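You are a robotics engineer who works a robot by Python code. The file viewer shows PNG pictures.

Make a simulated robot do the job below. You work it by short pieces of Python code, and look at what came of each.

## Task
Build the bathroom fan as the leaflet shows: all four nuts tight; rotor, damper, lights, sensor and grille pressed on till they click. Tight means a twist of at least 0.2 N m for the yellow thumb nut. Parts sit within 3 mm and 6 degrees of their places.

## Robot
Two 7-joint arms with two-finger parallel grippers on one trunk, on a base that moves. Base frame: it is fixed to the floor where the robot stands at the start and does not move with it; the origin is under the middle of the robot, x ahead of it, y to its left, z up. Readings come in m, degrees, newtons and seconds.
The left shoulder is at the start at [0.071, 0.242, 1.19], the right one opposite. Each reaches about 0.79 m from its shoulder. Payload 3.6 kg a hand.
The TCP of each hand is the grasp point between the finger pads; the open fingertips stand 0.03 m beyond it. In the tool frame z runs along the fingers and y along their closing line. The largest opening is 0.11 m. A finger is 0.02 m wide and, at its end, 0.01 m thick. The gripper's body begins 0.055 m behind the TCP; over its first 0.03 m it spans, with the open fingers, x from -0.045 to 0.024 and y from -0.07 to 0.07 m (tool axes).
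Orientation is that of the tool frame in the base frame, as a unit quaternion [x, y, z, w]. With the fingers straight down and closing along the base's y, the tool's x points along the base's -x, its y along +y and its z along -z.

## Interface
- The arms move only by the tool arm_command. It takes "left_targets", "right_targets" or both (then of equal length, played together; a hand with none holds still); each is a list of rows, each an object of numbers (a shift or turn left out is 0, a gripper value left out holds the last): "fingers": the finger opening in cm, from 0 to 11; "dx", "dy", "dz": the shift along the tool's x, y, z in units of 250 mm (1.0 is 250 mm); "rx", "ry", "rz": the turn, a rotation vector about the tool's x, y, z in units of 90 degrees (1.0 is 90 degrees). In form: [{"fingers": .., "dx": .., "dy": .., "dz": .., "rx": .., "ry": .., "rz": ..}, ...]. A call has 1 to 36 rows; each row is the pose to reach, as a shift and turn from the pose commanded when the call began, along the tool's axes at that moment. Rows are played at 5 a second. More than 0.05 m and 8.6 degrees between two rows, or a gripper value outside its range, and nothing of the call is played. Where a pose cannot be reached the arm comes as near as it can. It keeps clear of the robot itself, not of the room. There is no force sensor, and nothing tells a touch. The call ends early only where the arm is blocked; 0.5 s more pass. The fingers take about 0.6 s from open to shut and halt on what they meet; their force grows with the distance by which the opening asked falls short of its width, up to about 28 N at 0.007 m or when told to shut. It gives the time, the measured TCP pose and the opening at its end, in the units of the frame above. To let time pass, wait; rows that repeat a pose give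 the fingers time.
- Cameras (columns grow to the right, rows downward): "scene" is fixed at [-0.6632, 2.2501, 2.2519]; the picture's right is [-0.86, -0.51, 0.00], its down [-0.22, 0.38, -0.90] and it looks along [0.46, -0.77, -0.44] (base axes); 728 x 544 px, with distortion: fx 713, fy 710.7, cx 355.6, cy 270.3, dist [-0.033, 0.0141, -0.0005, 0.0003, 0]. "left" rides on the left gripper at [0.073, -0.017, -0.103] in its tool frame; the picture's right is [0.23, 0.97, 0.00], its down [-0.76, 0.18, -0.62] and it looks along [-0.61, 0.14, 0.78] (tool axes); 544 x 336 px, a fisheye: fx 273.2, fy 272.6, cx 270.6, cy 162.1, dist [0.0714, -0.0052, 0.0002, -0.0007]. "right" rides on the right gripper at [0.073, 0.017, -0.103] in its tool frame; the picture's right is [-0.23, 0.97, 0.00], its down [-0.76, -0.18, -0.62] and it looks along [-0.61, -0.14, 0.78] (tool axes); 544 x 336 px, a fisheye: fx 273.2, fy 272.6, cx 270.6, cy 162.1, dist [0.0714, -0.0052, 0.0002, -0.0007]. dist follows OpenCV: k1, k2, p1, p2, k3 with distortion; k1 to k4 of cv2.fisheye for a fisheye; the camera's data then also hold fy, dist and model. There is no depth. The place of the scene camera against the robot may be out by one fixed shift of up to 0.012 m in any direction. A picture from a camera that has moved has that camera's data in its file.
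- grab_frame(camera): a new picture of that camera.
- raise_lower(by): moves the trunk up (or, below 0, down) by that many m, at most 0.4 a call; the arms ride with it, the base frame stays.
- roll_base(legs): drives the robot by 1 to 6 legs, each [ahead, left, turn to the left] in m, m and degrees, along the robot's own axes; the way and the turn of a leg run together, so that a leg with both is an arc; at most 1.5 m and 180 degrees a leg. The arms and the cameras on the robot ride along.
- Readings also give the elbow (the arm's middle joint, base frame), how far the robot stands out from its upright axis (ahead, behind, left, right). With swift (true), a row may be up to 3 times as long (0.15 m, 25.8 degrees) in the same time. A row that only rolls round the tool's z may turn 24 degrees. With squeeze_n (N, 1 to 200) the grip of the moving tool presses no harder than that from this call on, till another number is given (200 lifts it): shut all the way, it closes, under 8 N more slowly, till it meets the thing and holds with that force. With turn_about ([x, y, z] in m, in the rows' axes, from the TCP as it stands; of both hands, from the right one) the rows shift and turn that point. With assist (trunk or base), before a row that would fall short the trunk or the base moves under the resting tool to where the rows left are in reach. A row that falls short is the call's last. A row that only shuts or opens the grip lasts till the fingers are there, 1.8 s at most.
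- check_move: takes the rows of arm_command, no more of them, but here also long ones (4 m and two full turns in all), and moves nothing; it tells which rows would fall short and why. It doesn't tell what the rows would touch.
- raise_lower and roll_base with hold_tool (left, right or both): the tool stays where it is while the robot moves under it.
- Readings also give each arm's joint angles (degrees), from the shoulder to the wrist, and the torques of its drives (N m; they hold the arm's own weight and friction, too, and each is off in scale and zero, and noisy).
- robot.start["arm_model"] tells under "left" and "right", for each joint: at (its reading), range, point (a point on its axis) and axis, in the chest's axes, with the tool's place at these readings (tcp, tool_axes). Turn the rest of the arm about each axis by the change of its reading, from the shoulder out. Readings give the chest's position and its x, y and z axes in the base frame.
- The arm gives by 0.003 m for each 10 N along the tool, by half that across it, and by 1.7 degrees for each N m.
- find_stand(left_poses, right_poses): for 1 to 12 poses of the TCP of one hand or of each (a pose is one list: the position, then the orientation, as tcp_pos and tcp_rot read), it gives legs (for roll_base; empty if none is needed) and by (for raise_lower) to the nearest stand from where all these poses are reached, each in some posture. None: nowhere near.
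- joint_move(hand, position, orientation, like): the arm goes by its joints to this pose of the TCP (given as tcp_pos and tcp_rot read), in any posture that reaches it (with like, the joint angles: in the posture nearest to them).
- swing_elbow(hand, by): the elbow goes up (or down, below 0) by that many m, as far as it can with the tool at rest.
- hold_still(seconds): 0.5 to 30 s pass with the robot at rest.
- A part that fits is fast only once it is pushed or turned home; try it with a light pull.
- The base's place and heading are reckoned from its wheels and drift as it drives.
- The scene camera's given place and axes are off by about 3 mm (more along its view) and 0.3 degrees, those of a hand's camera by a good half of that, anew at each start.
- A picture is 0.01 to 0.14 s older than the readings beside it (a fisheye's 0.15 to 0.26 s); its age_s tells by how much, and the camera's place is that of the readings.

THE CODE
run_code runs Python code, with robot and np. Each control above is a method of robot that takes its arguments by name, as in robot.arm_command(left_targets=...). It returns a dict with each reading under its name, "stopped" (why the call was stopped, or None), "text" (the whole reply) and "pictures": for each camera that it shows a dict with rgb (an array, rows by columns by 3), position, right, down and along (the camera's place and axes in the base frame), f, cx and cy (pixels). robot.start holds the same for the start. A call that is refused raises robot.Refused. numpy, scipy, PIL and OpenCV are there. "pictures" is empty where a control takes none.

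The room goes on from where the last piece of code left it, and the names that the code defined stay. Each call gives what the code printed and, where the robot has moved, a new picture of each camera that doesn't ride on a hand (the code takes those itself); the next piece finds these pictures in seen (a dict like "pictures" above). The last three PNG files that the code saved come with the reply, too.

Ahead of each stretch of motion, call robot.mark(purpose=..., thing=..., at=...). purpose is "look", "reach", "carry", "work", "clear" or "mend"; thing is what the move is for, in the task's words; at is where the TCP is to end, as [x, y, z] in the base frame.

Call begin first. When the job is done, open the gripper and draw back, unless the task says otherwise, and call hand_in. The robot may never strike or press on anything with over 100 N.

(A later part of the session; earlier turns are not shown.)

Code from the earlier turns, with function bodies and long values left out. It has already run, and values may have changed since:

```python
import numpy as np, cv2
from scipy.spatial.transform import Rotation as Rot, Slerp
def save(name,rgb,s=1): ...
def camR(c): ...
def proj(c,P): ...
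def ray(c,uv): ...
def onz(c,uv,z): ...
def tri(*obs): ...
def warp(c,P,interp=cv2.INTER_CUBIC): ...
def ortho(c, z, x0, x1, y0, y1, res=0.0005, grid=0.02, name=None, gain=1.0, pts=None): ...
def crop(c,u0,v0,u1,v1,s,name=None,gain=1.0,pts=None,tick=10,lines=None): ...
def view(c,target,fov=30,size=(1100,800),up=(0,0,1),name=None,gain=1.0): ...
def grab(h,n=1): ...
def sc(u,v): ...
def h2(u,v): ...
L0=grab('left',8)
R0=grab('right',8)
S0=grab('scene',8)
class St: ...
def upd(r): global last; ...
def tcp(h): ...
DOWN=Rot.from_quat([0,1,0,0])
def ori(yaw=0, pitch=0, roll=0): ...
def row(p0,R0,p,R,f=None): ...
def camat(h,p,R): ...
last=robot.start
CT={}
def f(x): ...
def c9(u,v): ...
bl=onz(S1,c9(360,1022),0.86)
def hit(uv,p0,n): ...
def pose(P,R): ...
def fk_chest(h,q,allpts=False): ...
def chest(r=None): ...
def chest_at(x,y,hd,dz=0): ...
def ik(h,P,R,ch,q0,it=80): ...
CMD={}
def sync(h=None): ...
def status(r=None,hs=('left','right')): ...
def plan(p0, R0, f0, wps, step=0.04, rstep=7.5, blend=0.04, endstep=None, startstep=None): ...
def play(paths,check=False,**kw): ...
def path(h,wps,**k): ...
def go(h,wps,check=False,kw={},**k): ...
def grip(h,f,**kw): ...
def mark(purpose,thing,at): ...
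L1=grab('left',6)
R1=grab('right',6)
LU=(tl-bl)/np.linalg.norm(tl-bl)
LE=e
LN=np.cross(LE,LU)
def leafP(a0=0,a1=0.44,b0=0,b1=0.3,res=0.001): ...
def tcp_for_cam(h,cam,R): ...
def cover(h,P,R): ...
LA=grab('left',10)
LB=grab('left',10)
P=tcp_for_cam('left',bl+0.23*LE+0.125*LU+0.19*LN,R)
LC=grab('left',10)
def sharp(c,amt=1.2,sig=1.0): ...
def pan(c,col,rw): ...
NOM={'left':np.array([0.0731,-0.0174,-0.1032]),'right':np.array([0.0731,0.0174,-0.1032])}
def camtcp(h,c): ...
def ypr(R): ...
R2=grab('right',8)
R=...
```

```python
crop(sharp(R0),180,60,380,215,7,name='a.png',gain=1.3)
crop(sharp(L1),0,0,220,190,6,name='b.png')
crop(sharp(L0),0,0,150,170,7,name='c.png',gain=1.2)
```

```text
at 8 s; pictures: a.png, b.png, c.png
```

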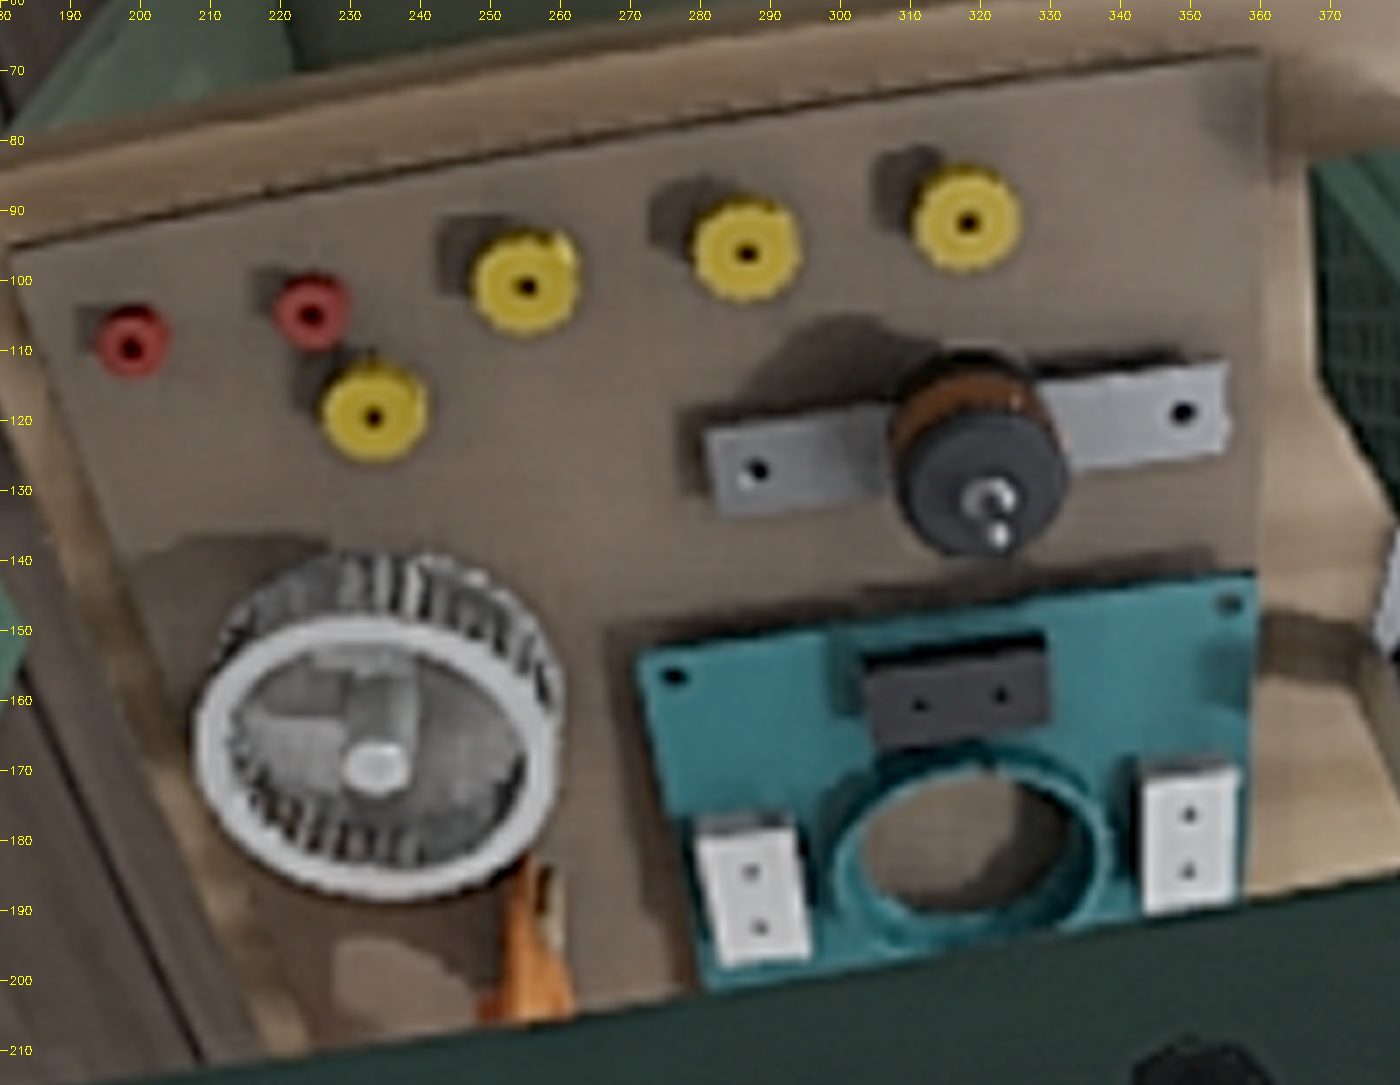

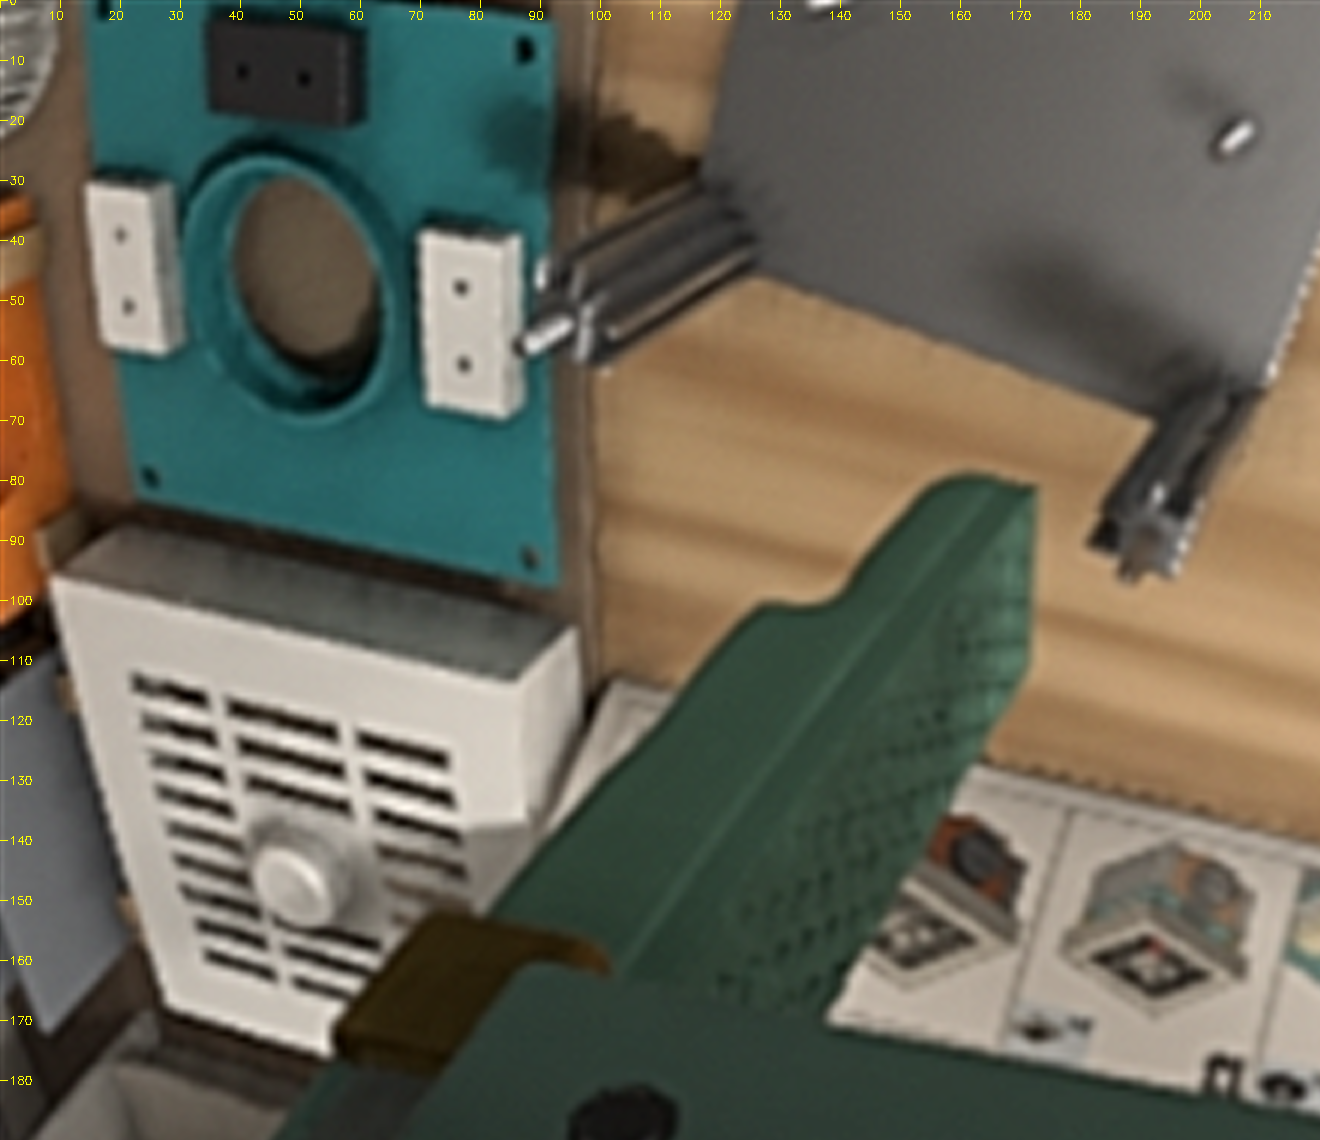

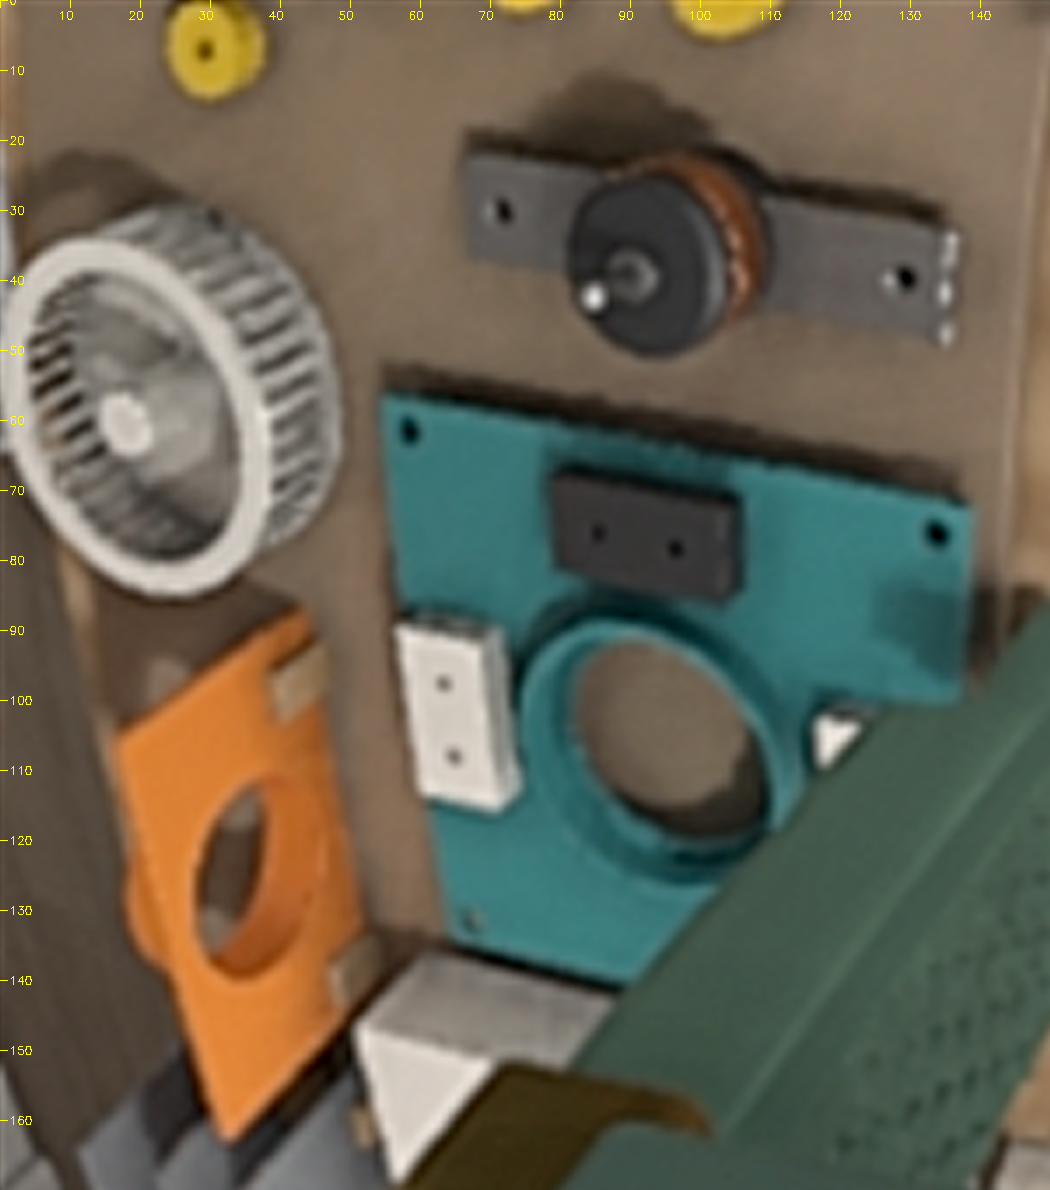

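```python
crop(sharp(R1),135,85,330,220,7,name='a.png',gain=1.3)
S2=grab('scene',10)
a=crop(sharp(S2),380,155,450,245,9,gain=1.3);b=crop(sharp(S2),265,220,335,310,9,gain=1.3)
save('b.png',np.hstack([a,b]))
crop(sharp(S0),305,270,400,340,13,name='c.png',gain=1.2)
```

```text
at 8 s; pictures: a.png, b.png, c.png
```

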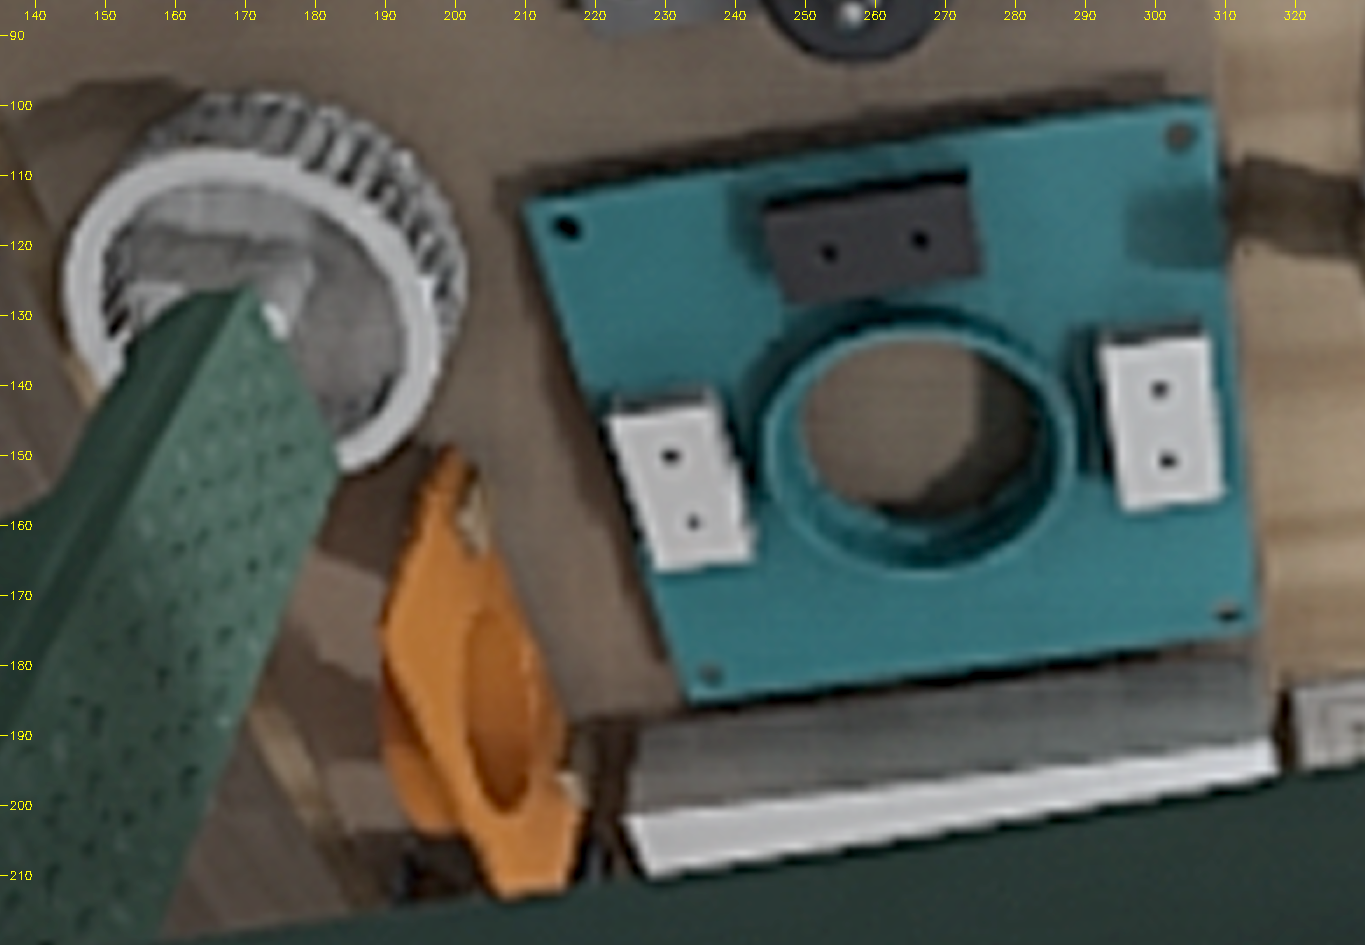

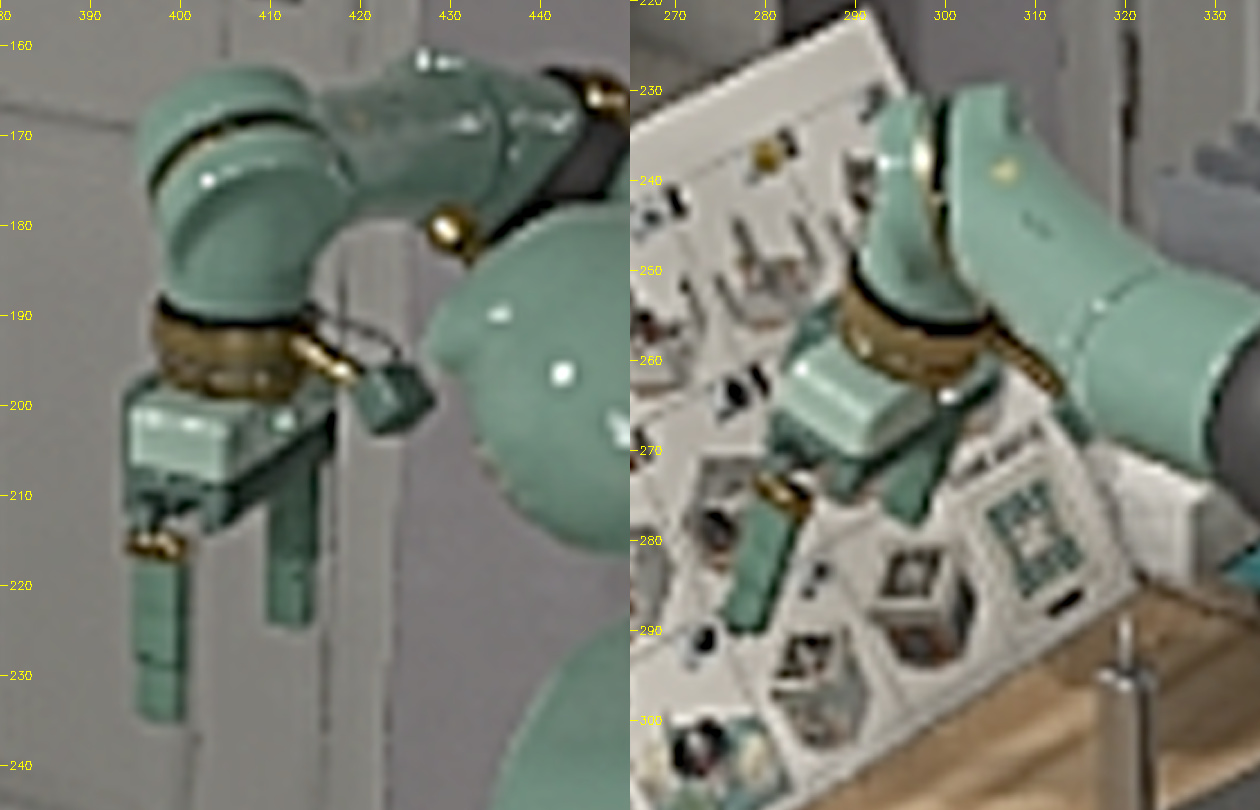

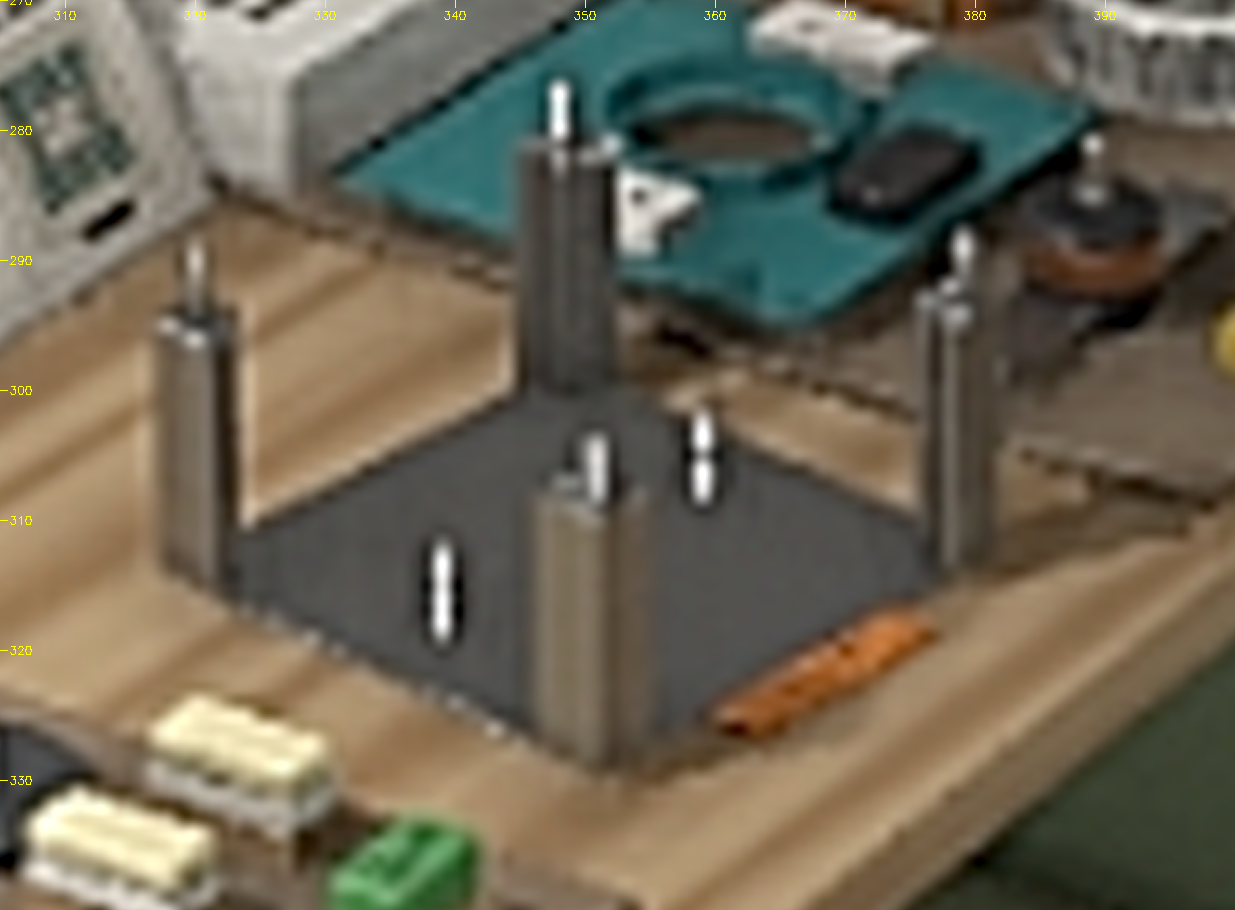

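```python
lib5 = r'''
from scipy.optimize import least_squares
from scipy.sparse import lil_matrix
def _nom(h):
    a=np.array([-0.6063,0.1417,0.7825]);r=np.array([0.2268,0.9739,0.0])
    if h=='right': a=a*[1,-1,1];r=r*[-1,1,1]
    a/=np.linalg.norm(a);r-=a*(r@a);r/=np.linalg.norm(r);return np.array([r,np.cross(a,r),a])
NOMR={h:_nom(h) for h in('left','right')}
NOM={'left':np.array([0.0731,-0.0172,-0.1033]),'right':np.array([0.0731,0.0172,-0.1033])}
def camtcp(h,c):
    R=Rot.from_matrix(camR(c).T@NOMR[h]);return np.array(c['position'])-R.apply(NOM[h]),R
MOUNT={'left':np.zeros(6),'right':np.zeros(6),'scene':np.zeros(6)}
def mkcam(h,p,R,base,m=None):
    m=MOUNT[h] if m is None else m
    c={k:base[k] for k in('f','fy','cx','cy','dist','model','rgb') if k in base}
    c['position']=p+R.apply(NOM[h]+m[:3]);M=(R*Rot.from_rotvec(m[3:])).apply(NOMR[h])
    c['right'],c['down'],c['along']=M;c['tp']=p;c['tR']=R;c['hand']=h
    return c
IM={};LM={};DRIFT={};STAND=[1];PRI=[]
def addim(name,h,c,pose=None,stand=None,sig=(0.0006,0.0015)):
    if h!='scene' and pose is None: pose=(c['tp'],c['tR']) if 'tp' in c else camtcp(h,c)
    IM[name]=dict(h=h,c=c,pose=pose,stand=STAND[0] if stand is None else stand,obs={},sig=sig,d=np.zeros(6))
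def obs(name,fr,w=0.3,**k):
    u0,v0,s=fr
    for n,uv in k.items(): IM[name]['obs'][n]=(np.array([u0+uv[0]/s,v0+uv[1]/s]),uv[2] if len(uv)>2 else w)
def cam(name,d=None,m=None,dr=None):
    I=IM[name];h=I['h'];d=I['d'] if d is None else d;m=MOUNT[h] if m is None else m
    if h=='scene':
        c=dict(I['c']);c['position']=np.array(c['position'])+m[:3];c['right'],c['down'],c['along']=Rot.from_rotvec(m[3:]).apply(camR(I['c']));return c
    p,R=I['pose'];p=p+d[:3];R=Rot.from_rotvec(d[3:])*R
    if I['stand']!=STAND[0]:
        dr=DRIFT.get(I['stand'],np.zeros(3)) if dr is None else dr
        Z=Rot.from_rotvec([0,0,dr[2]]);o=np.array([0.1,0.05,0]);p=o+Z.apply(p-o)+[dr[0],dr[1],0];R=Z*R
    return mkcam(h,p,R,I['c'],m)
def lmw(n,c,P): return c['tp']+c['tR'].apply(P) if n.startswith('T_') else P
def BA(verbose=True,show=None,thr=2.5):
    names=[n for n in IM if IM[n]['obs']];cnt={}
    for n in names:
        for k in IM[n]['obs']: cnt.setdefault(k,[]).append(n)
    pk=set(k for p in PRI for k in p[0])
    lms=[k for k in cnt if len(cnt[k])>1 or k in pk]
    lms+=[k for k in pk if k not in lms and k in LM]
    for k in lms:
        if k not in LM:
            LM[k]=tri(*[(cam(n),IM[n]['obs'][k][0]) for n in cnt[k]])[0] if len(cnt[k])>1 else onz(cam(cnt[k][0]),IM[cnt[k][0]]['obs'][k][0],0.88)
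    st=sorted(set(IM[n]['stand'] for n in names if IM[n]['h']!='scene')-{STAND[0]})
    ix={};x0=[]
    def add(key,v): ix[key]=slice(len(x0),len(x0)+len(v));x0.extend(v)
    for h in MOUNT: add(('m',h),MOUNT[h])
    for s in st: add(('s',s),DRIFT.get(s,np.zeros(3)))
    for n in names:
        if IM[n]['h']!='scene': add(('i',n),IM[n]['d'])
    for k in lms: add(('l',k),LM[k])
    blocks=[]
    for h in MOUNT:
        sg=np.r_[[0.0018]*3,[0.003]*3] if h!='scene' else np.r_[[0.012]*3,[0.005]*3]
        blocks.append(([('m',h)],lambda m,sg=sg:m/sg,None))
    for s in st: blocks.append(([('s',s)],lambda d:d/[0.004,0.004,0.006],None))
    for n in names:
        I=IM[n];h=I['h'];ks=[k for k in I['obs'] if k in lms]
        if h!='scene': blocks.append(([('i',n)],lambda d,I=I:d/np.repeat(I['sig'],3),None))
        if not ks: continue
        keys=[('m',h)]+([('i',n)] if h!='scene' else [])+([('s',I['stand'])] if h!='scene' and I['stand'] in st else []);nk=len(keys)
        UV=np.array([I['obs'][k][0] for k in ks]);W=np.array([I['obs'][k][1] for k in ks])[:,None]
        def f(*a,n=n,ks=ks,nk=nk,UV=UV,W=W):
            c=cam(n,a[1] if nk>1 else None,a[0],a[2] if nk>2 else None)
            return ((proj(c,np.array([lmw(k,c,P) for k,P in zip(ks,a[nk:])]))-UV)/W).ravel()
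        blocks.append((keys+[('l',k) for k in ks],f,(n,ks,W)))
    for ks,f in PRI:
        if all(k in lms for k in ks): blocks.append(([('l',k) for k in ks],lambda *a,f=f:np.atleast_1d(f(*a)),None))
    x=np.array(x0,float)
    for it in range(6):
        H=np.zeros((len(x),len(x)));g=np.zeros(len(x));cost=0;nres=0
        for keys,f,info in blocks:
            a=[x[ix[k]].copy() for k in keys];r=f(*a);cols=[];J=[]
            for j,k in enumerate(keys):
                for i in range(len(a[j])):
                    a[j][i]+=1e-6;J.append((f(*a)-r)/1e-6);a[j][i]-=1e-6;cols.append(ix[k].start+i)
            J=np.array(J).T;w=np.minimum(1,2/np.maximum(np.abs(r),1e-9)) if info else np.ones(len(r))
            H[np.ix_(cols,cols)]+=J.T@(J*w[:,None]);g[cols]+=J.T@(r*w);cost+=r@r;nres+=len(r)
        H+=np.eye(len(x))*1.0
        dx=-np.linalg.solve(H,g);x+=dx
        if np.abs(dx).max()<2e-5: break
    sd=np.sqrt(np.diag(np.linalg.inv(H)))
    for (t,k),s in ix.items():
        if t=='m': MOUNT[k]=x[s].copy()
        elif t=='s': DRIFT[k]=x[s].copy()
        elif t=='i': IM[k]['d']=x[s].copy()
        else: LM[k]=x[s].copy()
    if verbose:
        print('chi2',round(cost,1),'dof',nres-len(x))
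        for h in MOUNT: print(h,np.round(MOUNT[h][:3]*1e3,2),np.round(np.degrees(MOUNT[h][3:]),2),'sd',np.round(sd[ix['m',h]][:3]*1e3,2))
        for s in st: print('drift',s,np.round(DRIFT[s][:2]*1e3,2),round(np.degrees(DRIFT[s][2]),2))
        for keys,f,info in blocks:
            if info:
                r=f(*[x[ix[k]] for k in keys]).reshape(-1,2)
                for k,e,w in zip(info[1],r,info[2]):
                    if np.abs(e).max()>thr: print('  outlier',info[0],k,np.round(e*w,2))
        for k in lms:
            if show is None or any(k.startswith(s) for s in show): print(k,LM[k],np.round(sd[ix['l',k]]*1e3,1))
def vert(a,b,s=0.0002): PRI.append(([a,b],lambda p,q:(p-q)[:2]/s))
def level(*ks,s=0.0002): PRI.append((list(ks),lambda *p:np.array([(q[2]-p[0][2])/s for q in p[1:]])))
'''
exec(lib5); open('lib5.py','w').write(lib5)
print(CT['left'],NOMR['left'])
addim('L0','left',L0,stand=0);addim('R0','right',R0,stand=0);addim('L1','left',L1);addim('R1','right',R1);addim('S0','scene',S0)
obs('R0',(180,60,7),red2=(132,348),red1=(311,315),nut4=(374,417),nut3=(527,287),nut2=(747,253),nut1=(968,222),brR=(758,470),brL=(1183,412),shaft=(999,533,.6),dFR=(675,677),dFL=(1229,605),dR=(920,705),dL=(1001,695),wR1=(752,872),wR2=(760,927),wL1=(1189,815),wL2=(1189,871),hub=(376,768))
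obs('R1',(110,10,6),red2=(132,341),red1=(281,300),nut4=(337,392),nut3=(457,259),nut2=(651,215),nut1=(855,175),brR=(688,433),brL=(1092,369),shaft=(880,460,.6))
obs('R1',(135,85,7),dFR=(568,228),dFL=(1179,136),dBR=(710,675),dBL=(1228,611),dR=(829,252),dL=(921,239),wR1=(671,456),wR2=(693,522),wL1=(1160,389),wL2=(1168,460))
obs('R1',(320,10,8),w=.5,sRb=(245,568),sRt=(278,618),sLb=(713,592),sLt=(758,634),pFRb=(295,307),pFRt=(335,350),pFLb=(1084,392),pFLt=(1141,423),pBRb=(190,1080),pBRt=(208,1128))
obs('L0',(0,0,7),nut4=(205,50),brR=(504,210),brL=(906,278),shaft=(594,297,.6),dFR=(410,431),dFL=(937,534),dR=(598,533),dL=(676,548),wR1=(444,683),wR2=(454,756),dBR=(471,918),hub=(127,425))
obs('L0',(150,0,7),w=.5,sRb=(262,482),sRt=(232,523),sLb=(684,652),sLt=(677,705),pBLt=(612,1168))
obs('L1',(0,0,6),dR=(242,71),dL=(304,78),dFL=(525,49),wR1=(121,235),wR2=(128,306),wL1=(461,287),wL2=(464,364),dBR=(150,477),dBL=(530,558),sLb=(1245,128,.5),sLt=(1224,148,.5),pBRt=(523,346,.5),pBRb=(568,325,.5),pBLt=(1128,573,.5))
obs('S0',(305,270,13),w=.4,pBLt=(196,246),pBRt=(560,82),pFRt=(963,231),pFLt=(597,436),sRt=(703,411),sRb=(703,501),sLt=(442,541),sLb=(442,640),shaft=(1094,137))
for k in ('sR','sL','pFR','pFL','pBR'): vert(k+'b',k+'t')
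level('sRb','sLb');level('sRt','sLt');level('pFRt','pFLt','pBRt','pBLt');level('pFRb','pFLb','pBRb');level('nut1','nut2','nut3','nut4');level('red1','red2');level('brR','brL');level('dFR','dFL','dBR','dBL');level('wR1','wR2','wL1','wL2');level('dR','dL')
BA()
```

```text
{'position': array([ 0.0731, -0.0174, -0.1032]), 'right': array([ 0.226 ,  0.9742, -0.0015]), 'down': array([-0.7627,  0.1759, -0.6225]), 'along': array([-0.6061,  0.1418,  0.7827])} [[ 0.2271  0.9739 -0.0004]
 [-0.7621  0.1775 -0.6226]
 [-0.6063  0.1417  0.7825]]
chi2 49.6 dof 110
left [-0.53 -0.31 -1.08] [ 0.1  -0.07 -0.01] sd [1.47 1.56 1.45]
right [0.46 0.24 0.88] [-0.02  0.07 -0.06] sd [1.46 1.6  1.46]
scene [-3.15  3.12 -8.92] [ 0.14  0.17 -0.16] sd [ 9.23 10.17  9.2 ]
drift 0 [ 1.36 -0.67] 0.1
nut4 [ 0.4887 -0.2089  0.8772] [1.9 3.  3.4]
brR [ 0.5286 -0.1127  0.8759] [1.9 2.4 3.3]
brL [0.5356 0.0034 0.8759] [1.9 1.9 3.3]
shaft [ 0.532  -0.0543  0.9228] [2.  2.2 3.4]
dFR [ 0.5907 -0.1491  0.8786] [2.1 2.7 3.3]
dFL [0.6004 0.0126 0.8785] [2.  1.9 3.3]
dR [ 0.6077 -0.0812  0.8903] [2.1 2.3 3.2]
dL [ 0.6092 -0.0574  0.8903] [2.1 2.2 3.2]
wR1 [ 0.6605 -0.1406  0.8906] [2.4 2.7 3.2]
wR2 [ 0.6843 -0.1421  0.8906] [2.5 2.7 3.2]
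dBR [ 0.7518 -0.1592  0.8786] [2.9 2.9 3.3]
hub [ 0.5886 -0.2375  0.8981] [2.3 3.3 3.5]
sRb [0.5798 0.1053 0.8578] [2.  1.7 3.2]
sRt [0.5798 0.1053 0.8874] [2.  1.7 3.1]
sLb [0.6036 0.2189 0.8579] [2.  1.7 3.2]
sLt [0.6036 0.2189 0.8874] [2.  1.7 3.1]
pBLt [0.6874 0.2238 0.9669] [2.3 1.7 2.7]
red2 [ 0.4554 -0.2677  0.8716] [2.  3.4 3.8]
red1 [ 0.4583 -0.2172  0.8716] [2.  3.  3.8]
nut3 [ 0.4613 -0.1596  0.8772] [1.8 2.7 3.4]
nut2 [ 0.4644 -0.1032  0.8772] [1.8 2.4 3.4]
nut1 [ 0.4675 -0.0472  0.8772] [1.8 2.1 3.4]
wL1 [ 0.6685 -0.0049  0.8906] [2.4 2.  3.2]
wL2 [ 0.6925 -0.0062  0.8907] [2.5 2.1 3.2]
dBL [0.7619 0.0024 0.8786] [2.9 2.1 3.3]
pBRt [0.6535 0.0669 0.9668] [2.2 1.8 2.7]
pBRb [0.6536 0.0669 0.9468] [2.2 1.8 2.9]
pFRb [0.4944 0.0994 0.9468] [1.7 1.6 2.9]
pFRt [0.4945 0.0995 0.9668] [1.7 1.6 2.7]
pFLb [0.5282 0.2583 0.9468] [1.8 1.9 2.9]
pFLt [0.5282 0.2583 0.9668] [1.8 1.9 2.7]
at 8 s; pictures: none, as the robot has not moved
```

```python
def fingl(c,gap):
    L=[]
    for s in(-1,1):
        y=s*gap/2
        L.append([c['tp']+c['tR'].apply(p) for p in [(0.01,y,-0.03),(0.01,y,0),(0.01,y,0.03),(-0.01,y,0.03),(-0.01,y,0),(-0.01,y,-0.03)]])
        L.append([c['tp']+c['tR'].apply(p) for p in [(0.01,y,0.03),(0.01,y+s*0.01,0.03),(0.01,y+s*0.01,0)]])
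    return L
ims=[]
addim('LC','left',LC)
for n,boxes in [('LC',[(130,65),(335,105)]),('R1',[(130,110),(350,65)])]:
    c=cam(n,m=np.zeros(6));ims.append(np.hstack([crop(c,u,v,u+70,v+65,9,gain=1.5,lines=fingl(c,0.1104)) for u,v in boxes]))
save('a.png',np.vstack(ims))
```

```text
at 8 s; pictures: a.png
```

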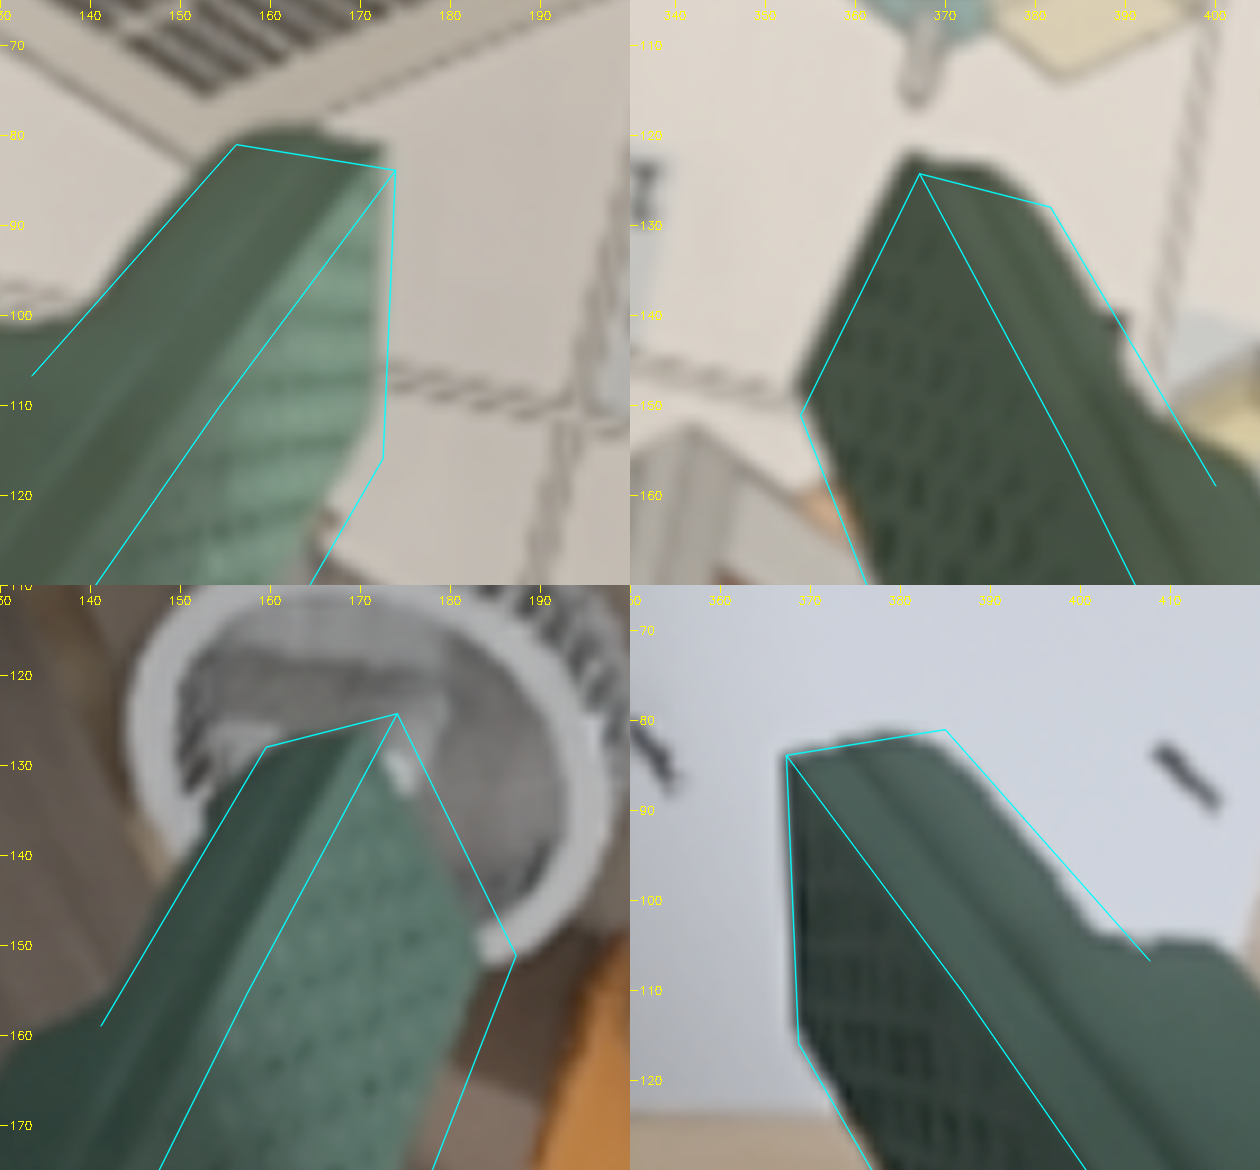

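```python
obs('LC',(130,65,9),w=.5,T_fmp=(386,143),T_fmm=(381,420,1.0));obs('LC',(335,105,9),w=.5,T_fpp=(278,150),T_fpm=(165,388))
obs('R1',(130,110,9),w=.5,T_fmp=(365,141),T_fmm=(478,363));obs('R1',(350,65,9),w=.5,T_fpp=(154,172),T_fpm=(165,455,1.0))
for k,sy,sx in [('T_fmp',-1,1),('T_fmm',-1,-1),('T_fpp',1,1),('T_fpm',1,-1)]:
    LM[k]=np.array([sx*0.01,sy*0.0552,0.03]);PRI.append(([k],lambda p,q=LM[k].copy():(p-q)/[0.0003,0.0002,0.0003]))
def blob(c,uv,r,dark=True,ch=None,fr=0.5):
    g=c['rgb'].astype(float);g=g.mean(2) if ch is None else g@np.array(ch,float)
    uv=np.array(uv,float)
    for it in range(4):
        U,V=np.meshgrid(np.arange(-r,r+.01,.25),np.arange(-r,r+.01,.25));d=np.hypot(U,V)
        p=cv2.remap(g.astype(np.float32),(U+uv[0]).astype(np.float32),(V+uv[1]).astype(np.float32),cv2.INTER_CUBIC)
        if dark: p=-p
        bg=np.median(p[(d>r*.8)&(d<=r)]);pk=np.percentile(p[d<r*.7],97);w=np.clip((p-bg)/(pk-bg)-fr+0.2,0,0.4)*(d<r)
        uv=uv+np.array([(w*U).sum(),(w*V).sum()])/w.sum()
    return uv
ims=[]
for n,c,px in [('LC',LC,[(208,376),(371,409),(759,465),(872,476)]),('R1',R1,[(191,494),(303,487),(703,434),(877,398)])]:
    row_=[]
    for i,p in enumerate(px):
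        uv=blob(c,h2(*p),13,ch=[-0.5,1,0],fr=0.45);IM[n]['obs']['T_s%d'%i]=(uv,0.5)
        row_.append(crop(c,uv[0]-15,uv[1]-15,int(uv[0]-15)+30,int(uv[1]-15)+30,8,gain=2,pts=[uv],tick=0))
    ims.append(np.hstack(row_))
save('a.png',np.vstack(ims))
for i,y in enumerate([-.06,-.03,.03,.06]): LM['T_s%d'%i]=np.array([0.024,y,-0.062])
PRI.append((['T_s0','T_s1','T_s2','T_s3'],lambda a,b,c,d:np.r_[(a[0]-0.0245)/0.001,(a*[1,-1,1]-d)/1e-4,(b*[1,-1,1]-c)/1e-4,(a-b)[[0,2]]/1e-4]))
BA(show=['T_','s','p','red','nut1'])
```

```text
chi2 70.2 dof 139
left [-0.92  1.13 -1.2 ] [ 0.08 -0.13 -0.05] sd [0.37 0.26 0.42]
right [-1.38  0.59  2.42] [-0.11  0.01 -0.13] sd [0.36 0.28 0.41]
scene [-3.03  4.29 -8.82] [ 0.14  0.17 -0.12] sd [9.1  9.31 9.13]
drift 0 [ 1.71 -0.92] 0.11
shaft [ 0.5338 -0.053   0.9224] [1.3 1.2 2.2]
sRb [0.5815 0.1066 0.8572] [1.2 0.9 2. ]
sRt [0.5815 0.1066 0.8867] [1.2 0.9 1.9]
sLb [0.6052 0.2204 0.8572] [1.1 0.8 2. ]
sLt [0.6052 0.2204 0.8867] [1.1 0.8 1.9]
pBLt [0.689  0.2254 0.9663] [1.4 0.9 1.6]
red2 [ 0.4576 -0.2658  0.8713] [1.3 2.  2.7]
red1 [ 0.4605 -0.2154  0.8713] [1.2 1.7 2.7]
nut1 [ 0.4694 -0.0459  0.8772] [1.  1.  2.2]
pBRt [0.6551 0.0682 0.9662] [1.2 0.9 1.6]
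pBRb [0.6552 0.0682 0.9462] [1.2 0.9 1.7]
pFRb [0.4961 0.1004 0.9462] [1.  0.8 1.7]
pFRt [0.4962 0.1005 0.9663] [1.  0.8 1.6]
pFLb [0.5298 0.2594 0.9462] [1.1 1.2 1.8]
pFLt [0.5297 0.2594 0.9662] [1.1 1.2 1.6]
T_fmp [ 0.0097 -0.0552  0.0299] [0.2 0.2 0.3]
T_fmm [-0.0095 -0.0552  0.0302] [0.2 0.2 0.3]
T_fpp [0.0098 0.0553 0.0299] [0.2 0.2 0.3]
T_fpm [-0.0099  0.0553  0.03  ] [0.2 0.2 0.3]
T_s0 [ 0.023  -0.0454 -0.0628] [0.5 0.5 0.5]
T_s1 [ 0.023  -0.0249 -0.0628] [0.5 0.3 0.5]
T_s2 [ 0.023   0.0249 -0.0628] [0.5 0.3 0.5]
T_s3 [ 0.023   0.0454 -0.0628] [0.5 0.5 0.5]
at 8 s; pictures: a.png
```

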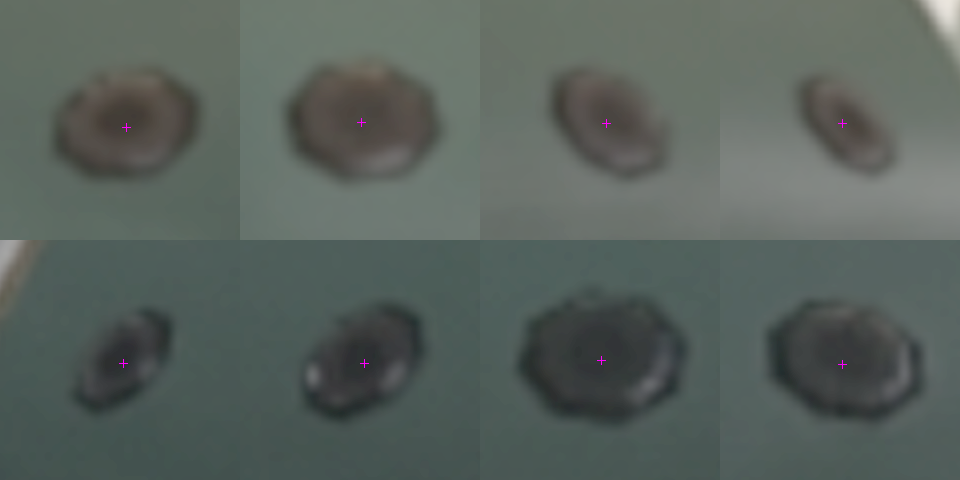

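```python
lib6 = r'''
HIST={'left':[],'right':[]}
def meanpose(ps,ws=None):
    ws=np.ones(len(ps)) if ws is None else np.array(ws,float)
    return np.average([p[0] for p in ps],0,ws),Rot.concatenate([p[1] for p in ps]).mean(ws)
def refit(h,n=25):
    # my record of the commanded pose differs from the true one by a fixed rigid motion: fit it and take it out
    H=HIST[h][-n:];o=CMD[h][0].copy()
    def f(x):
        Q=Rot.from_rotvec(x[3:])
        return np.concatenate([np.r_[(o+Q.apply(c[0]-o)+x[:3]-m[0])/0.0008,(Q*c[1]*m[1].inv()).as_rotvec()/0.003] for c,m in H])
    x=least_squares(f,np.zeros(6)).x;Q=Rot.from_rotvec(x[3:]);T=lambda c:(o+Q.apply(c[0]-o)+x[:3],Q*c[1])
    HIST[h]=[(T(c),m) for c,m in HIST[h]];CMD[h]=T(CMD[h]);return x
def look(h,name=None,n=6,free=True,quiet=False):
    c=grab(h,n);m=meanpose([camtcp(h,c),tcp(h)])
    if free:
        if not HIST[h] or np.linalg.norm(HIST[h][-1][1][0]-m[0])>1e-6: HIST[h].append((CMD[h],m))
        refit(h);pose=meanpose([m,CMD[h]],[1,1])
    else: pose=m
    if not quiet: print(h,name,'pose',pose[0],ypr(pose[1]),'meas-cmd mm',np.round((m[0]-CMD[h][0])*1e3,1),'deg',np.round(np.degrees((m[1]*CMD[h][1].inv()).as_rotvec()),2),'gap',last[h+'_finger_gap'])
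    c=mkcam(h,*pose,c)
    if name: addim(name,h,c,sig=(0.0005,0.0013))
    return c
def resync():
    sync();HIST['left']=[];HIST['right']=[]
def circ(P,r,n=40,R=None):
    a=np.linspace(0,2*np.pi,n);q=np.stack([r*np.cos(a),r*np.sin(a),0*a],-1)
    return np.array(P)+(q if R is None else R.apply(q))
def around(c,P,half=40,s=8,**k):
    u,v=proj(c,P);hu,hv=(half,half) if np.isscalar(half) else half
    u0=int(u-hu);v0=int(v-hv);print('frame',(u0,v0,s));return crop(c,u0,v0,u0+2*hu,v0+2*hv,s,**k)
def mk(names): return [LM[k] for k in names.split()]
def both(lw,rw,check=False,lk={},rk={}): return play({'left':path('left',lw,**lk),'right':path('right',rw,**rk)},check)
'''
exec(lib6); open('lib6.py','w').write(lib6)
HIST['left']=[((tcp_for_cam('left',bl+0.235*LE+0.205*LU+0.205*LN,ori(0,38)),ori(0,38)),camtcp('left',LA)),((np.array([0.8467,0.1665,1.0431]),ori(0,29)),camtcp('left',LB))]
look('left');look('right')
def housing():
    global HC,HY,HR
    P=np.array(mk('pFRt pFLt pBRt pBLt'));HC=P.mean(0);HC[2]=0
    ey=(P[1]+P[3]-P[0]-P[2])/2;ex=(P[2]+P[3]-P[0]-P[1])/2
    HY=np.degrees((np.arctan2(ex[1],ex[0])+np.arctan2(-ey[0],ey[1]))/2);HR=Rot.from_euler('z',HY,degrees=True)
    print('housing',HC,HY,np.linalg.norm(ex),np.linalg.norm(ey))
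def H(x,y,z): return HC+HR.apply([x,y,z])
housing()
Ro=ori(HY-90,42);Po=tcp_for_cam('left',H(0,0.33,1.05),Ro);print(Po)
lw=[([0.77,0.29,1.06],ori(-35,28)),(Po,Ro)]
Pr=np.r_[LM['red1'][:2],0.925]
rw=[(Pr+[0,0.01,0.06],ori(3),0.04),(Pr,ori(3),0.038)]
both(lw,rw,check=True)
```

```text
left None pose [0.8243 0.2356 0.9943] [ 0.1  21.95  0.06] meas-cmd mm [-0.4 -0.1  0.5] deg [ 0.06  0.12 -0.03] gap 0.1104
right None pose [ 0.4485 -0.0141  1.2178] [ 0.16 -0.07 -0.01] meas-cmd mm [0. 0. 0.] deg [ 0. -0.  0.] gap 0.1103
housing [0.5925 0.1633 0.    ] -11.901042967132316 0.16248463880635433 0.16160587676960156
[0.6521 0.3619 1.0222]
every row is in reach
at 8 s; pictures: scene
```

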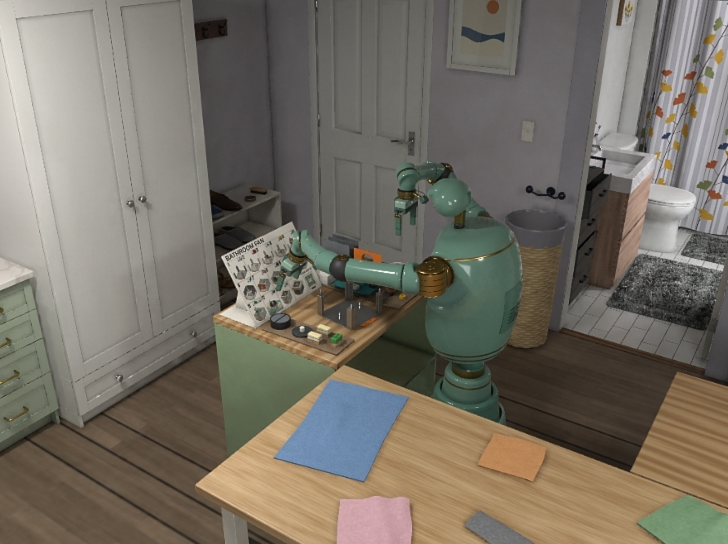

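```python
mark('reach','red spacer',Pr)
both(lw,rw);status()
cl=look('left','L2');cr=look('right','R3')
crop(sharp(cl),130,0,390,215,5,name='a.png',pts=mk('sRb sRt sLb sLt pFRt pFLt pBRt pBLt pFRb pFLb pBRb'))
crop(sharp(cr),100,0,544,215,3,name='b.png',pts=mk('red1 red2 nut4 nut3 nut2 nut1 brR brL'),gain=1.3,tick=20)
```

```text
t 11.4 stopped: None
left [0.6534 0.3626 1.0208] yaw/pitch/roll [-102.21   42.14   -0.53] gap 0.1104 q [78.5, 49.3, -61.6, 71.9, 152.2, -112.3, -43.5] tq [15.89, 2.78, 6.18, 2.34, 0.75, 0.45, 0.1] elbow [0.399, 0.5514, 1.128]
right [ 0.459  -0.2181  0.9238] yaw/pitch/roll [ 3.09 -0.11 -0.  ] gap 0.038 q [95.5, 74.7, -104.0, 133.6, -130.3, 94.0, -150.9] tq [6.36, 0.72, 6.71, 1.01, 0.02, 0.05, -0.09] elbow [0.2958, -0.4497, 1.1776]
left L2 pose [0.6524 0.3625 1.0217] [-102.12   42.09   -0.28] meas-cmd mm [ 0.2  0.5 -0.2] deg [-0.16 -0.21  0.  ] gap 0.1104
right R3 pose [ 0.4601 -0.2176  0.9244] [ 3.07 -0.05  0.02] meas-cmd mm [-0.2 -1.2 -0.6] deg [0.11 0.   0.08] gap 0.038
at 11 s; pictures: scene, a.png, b.png
```

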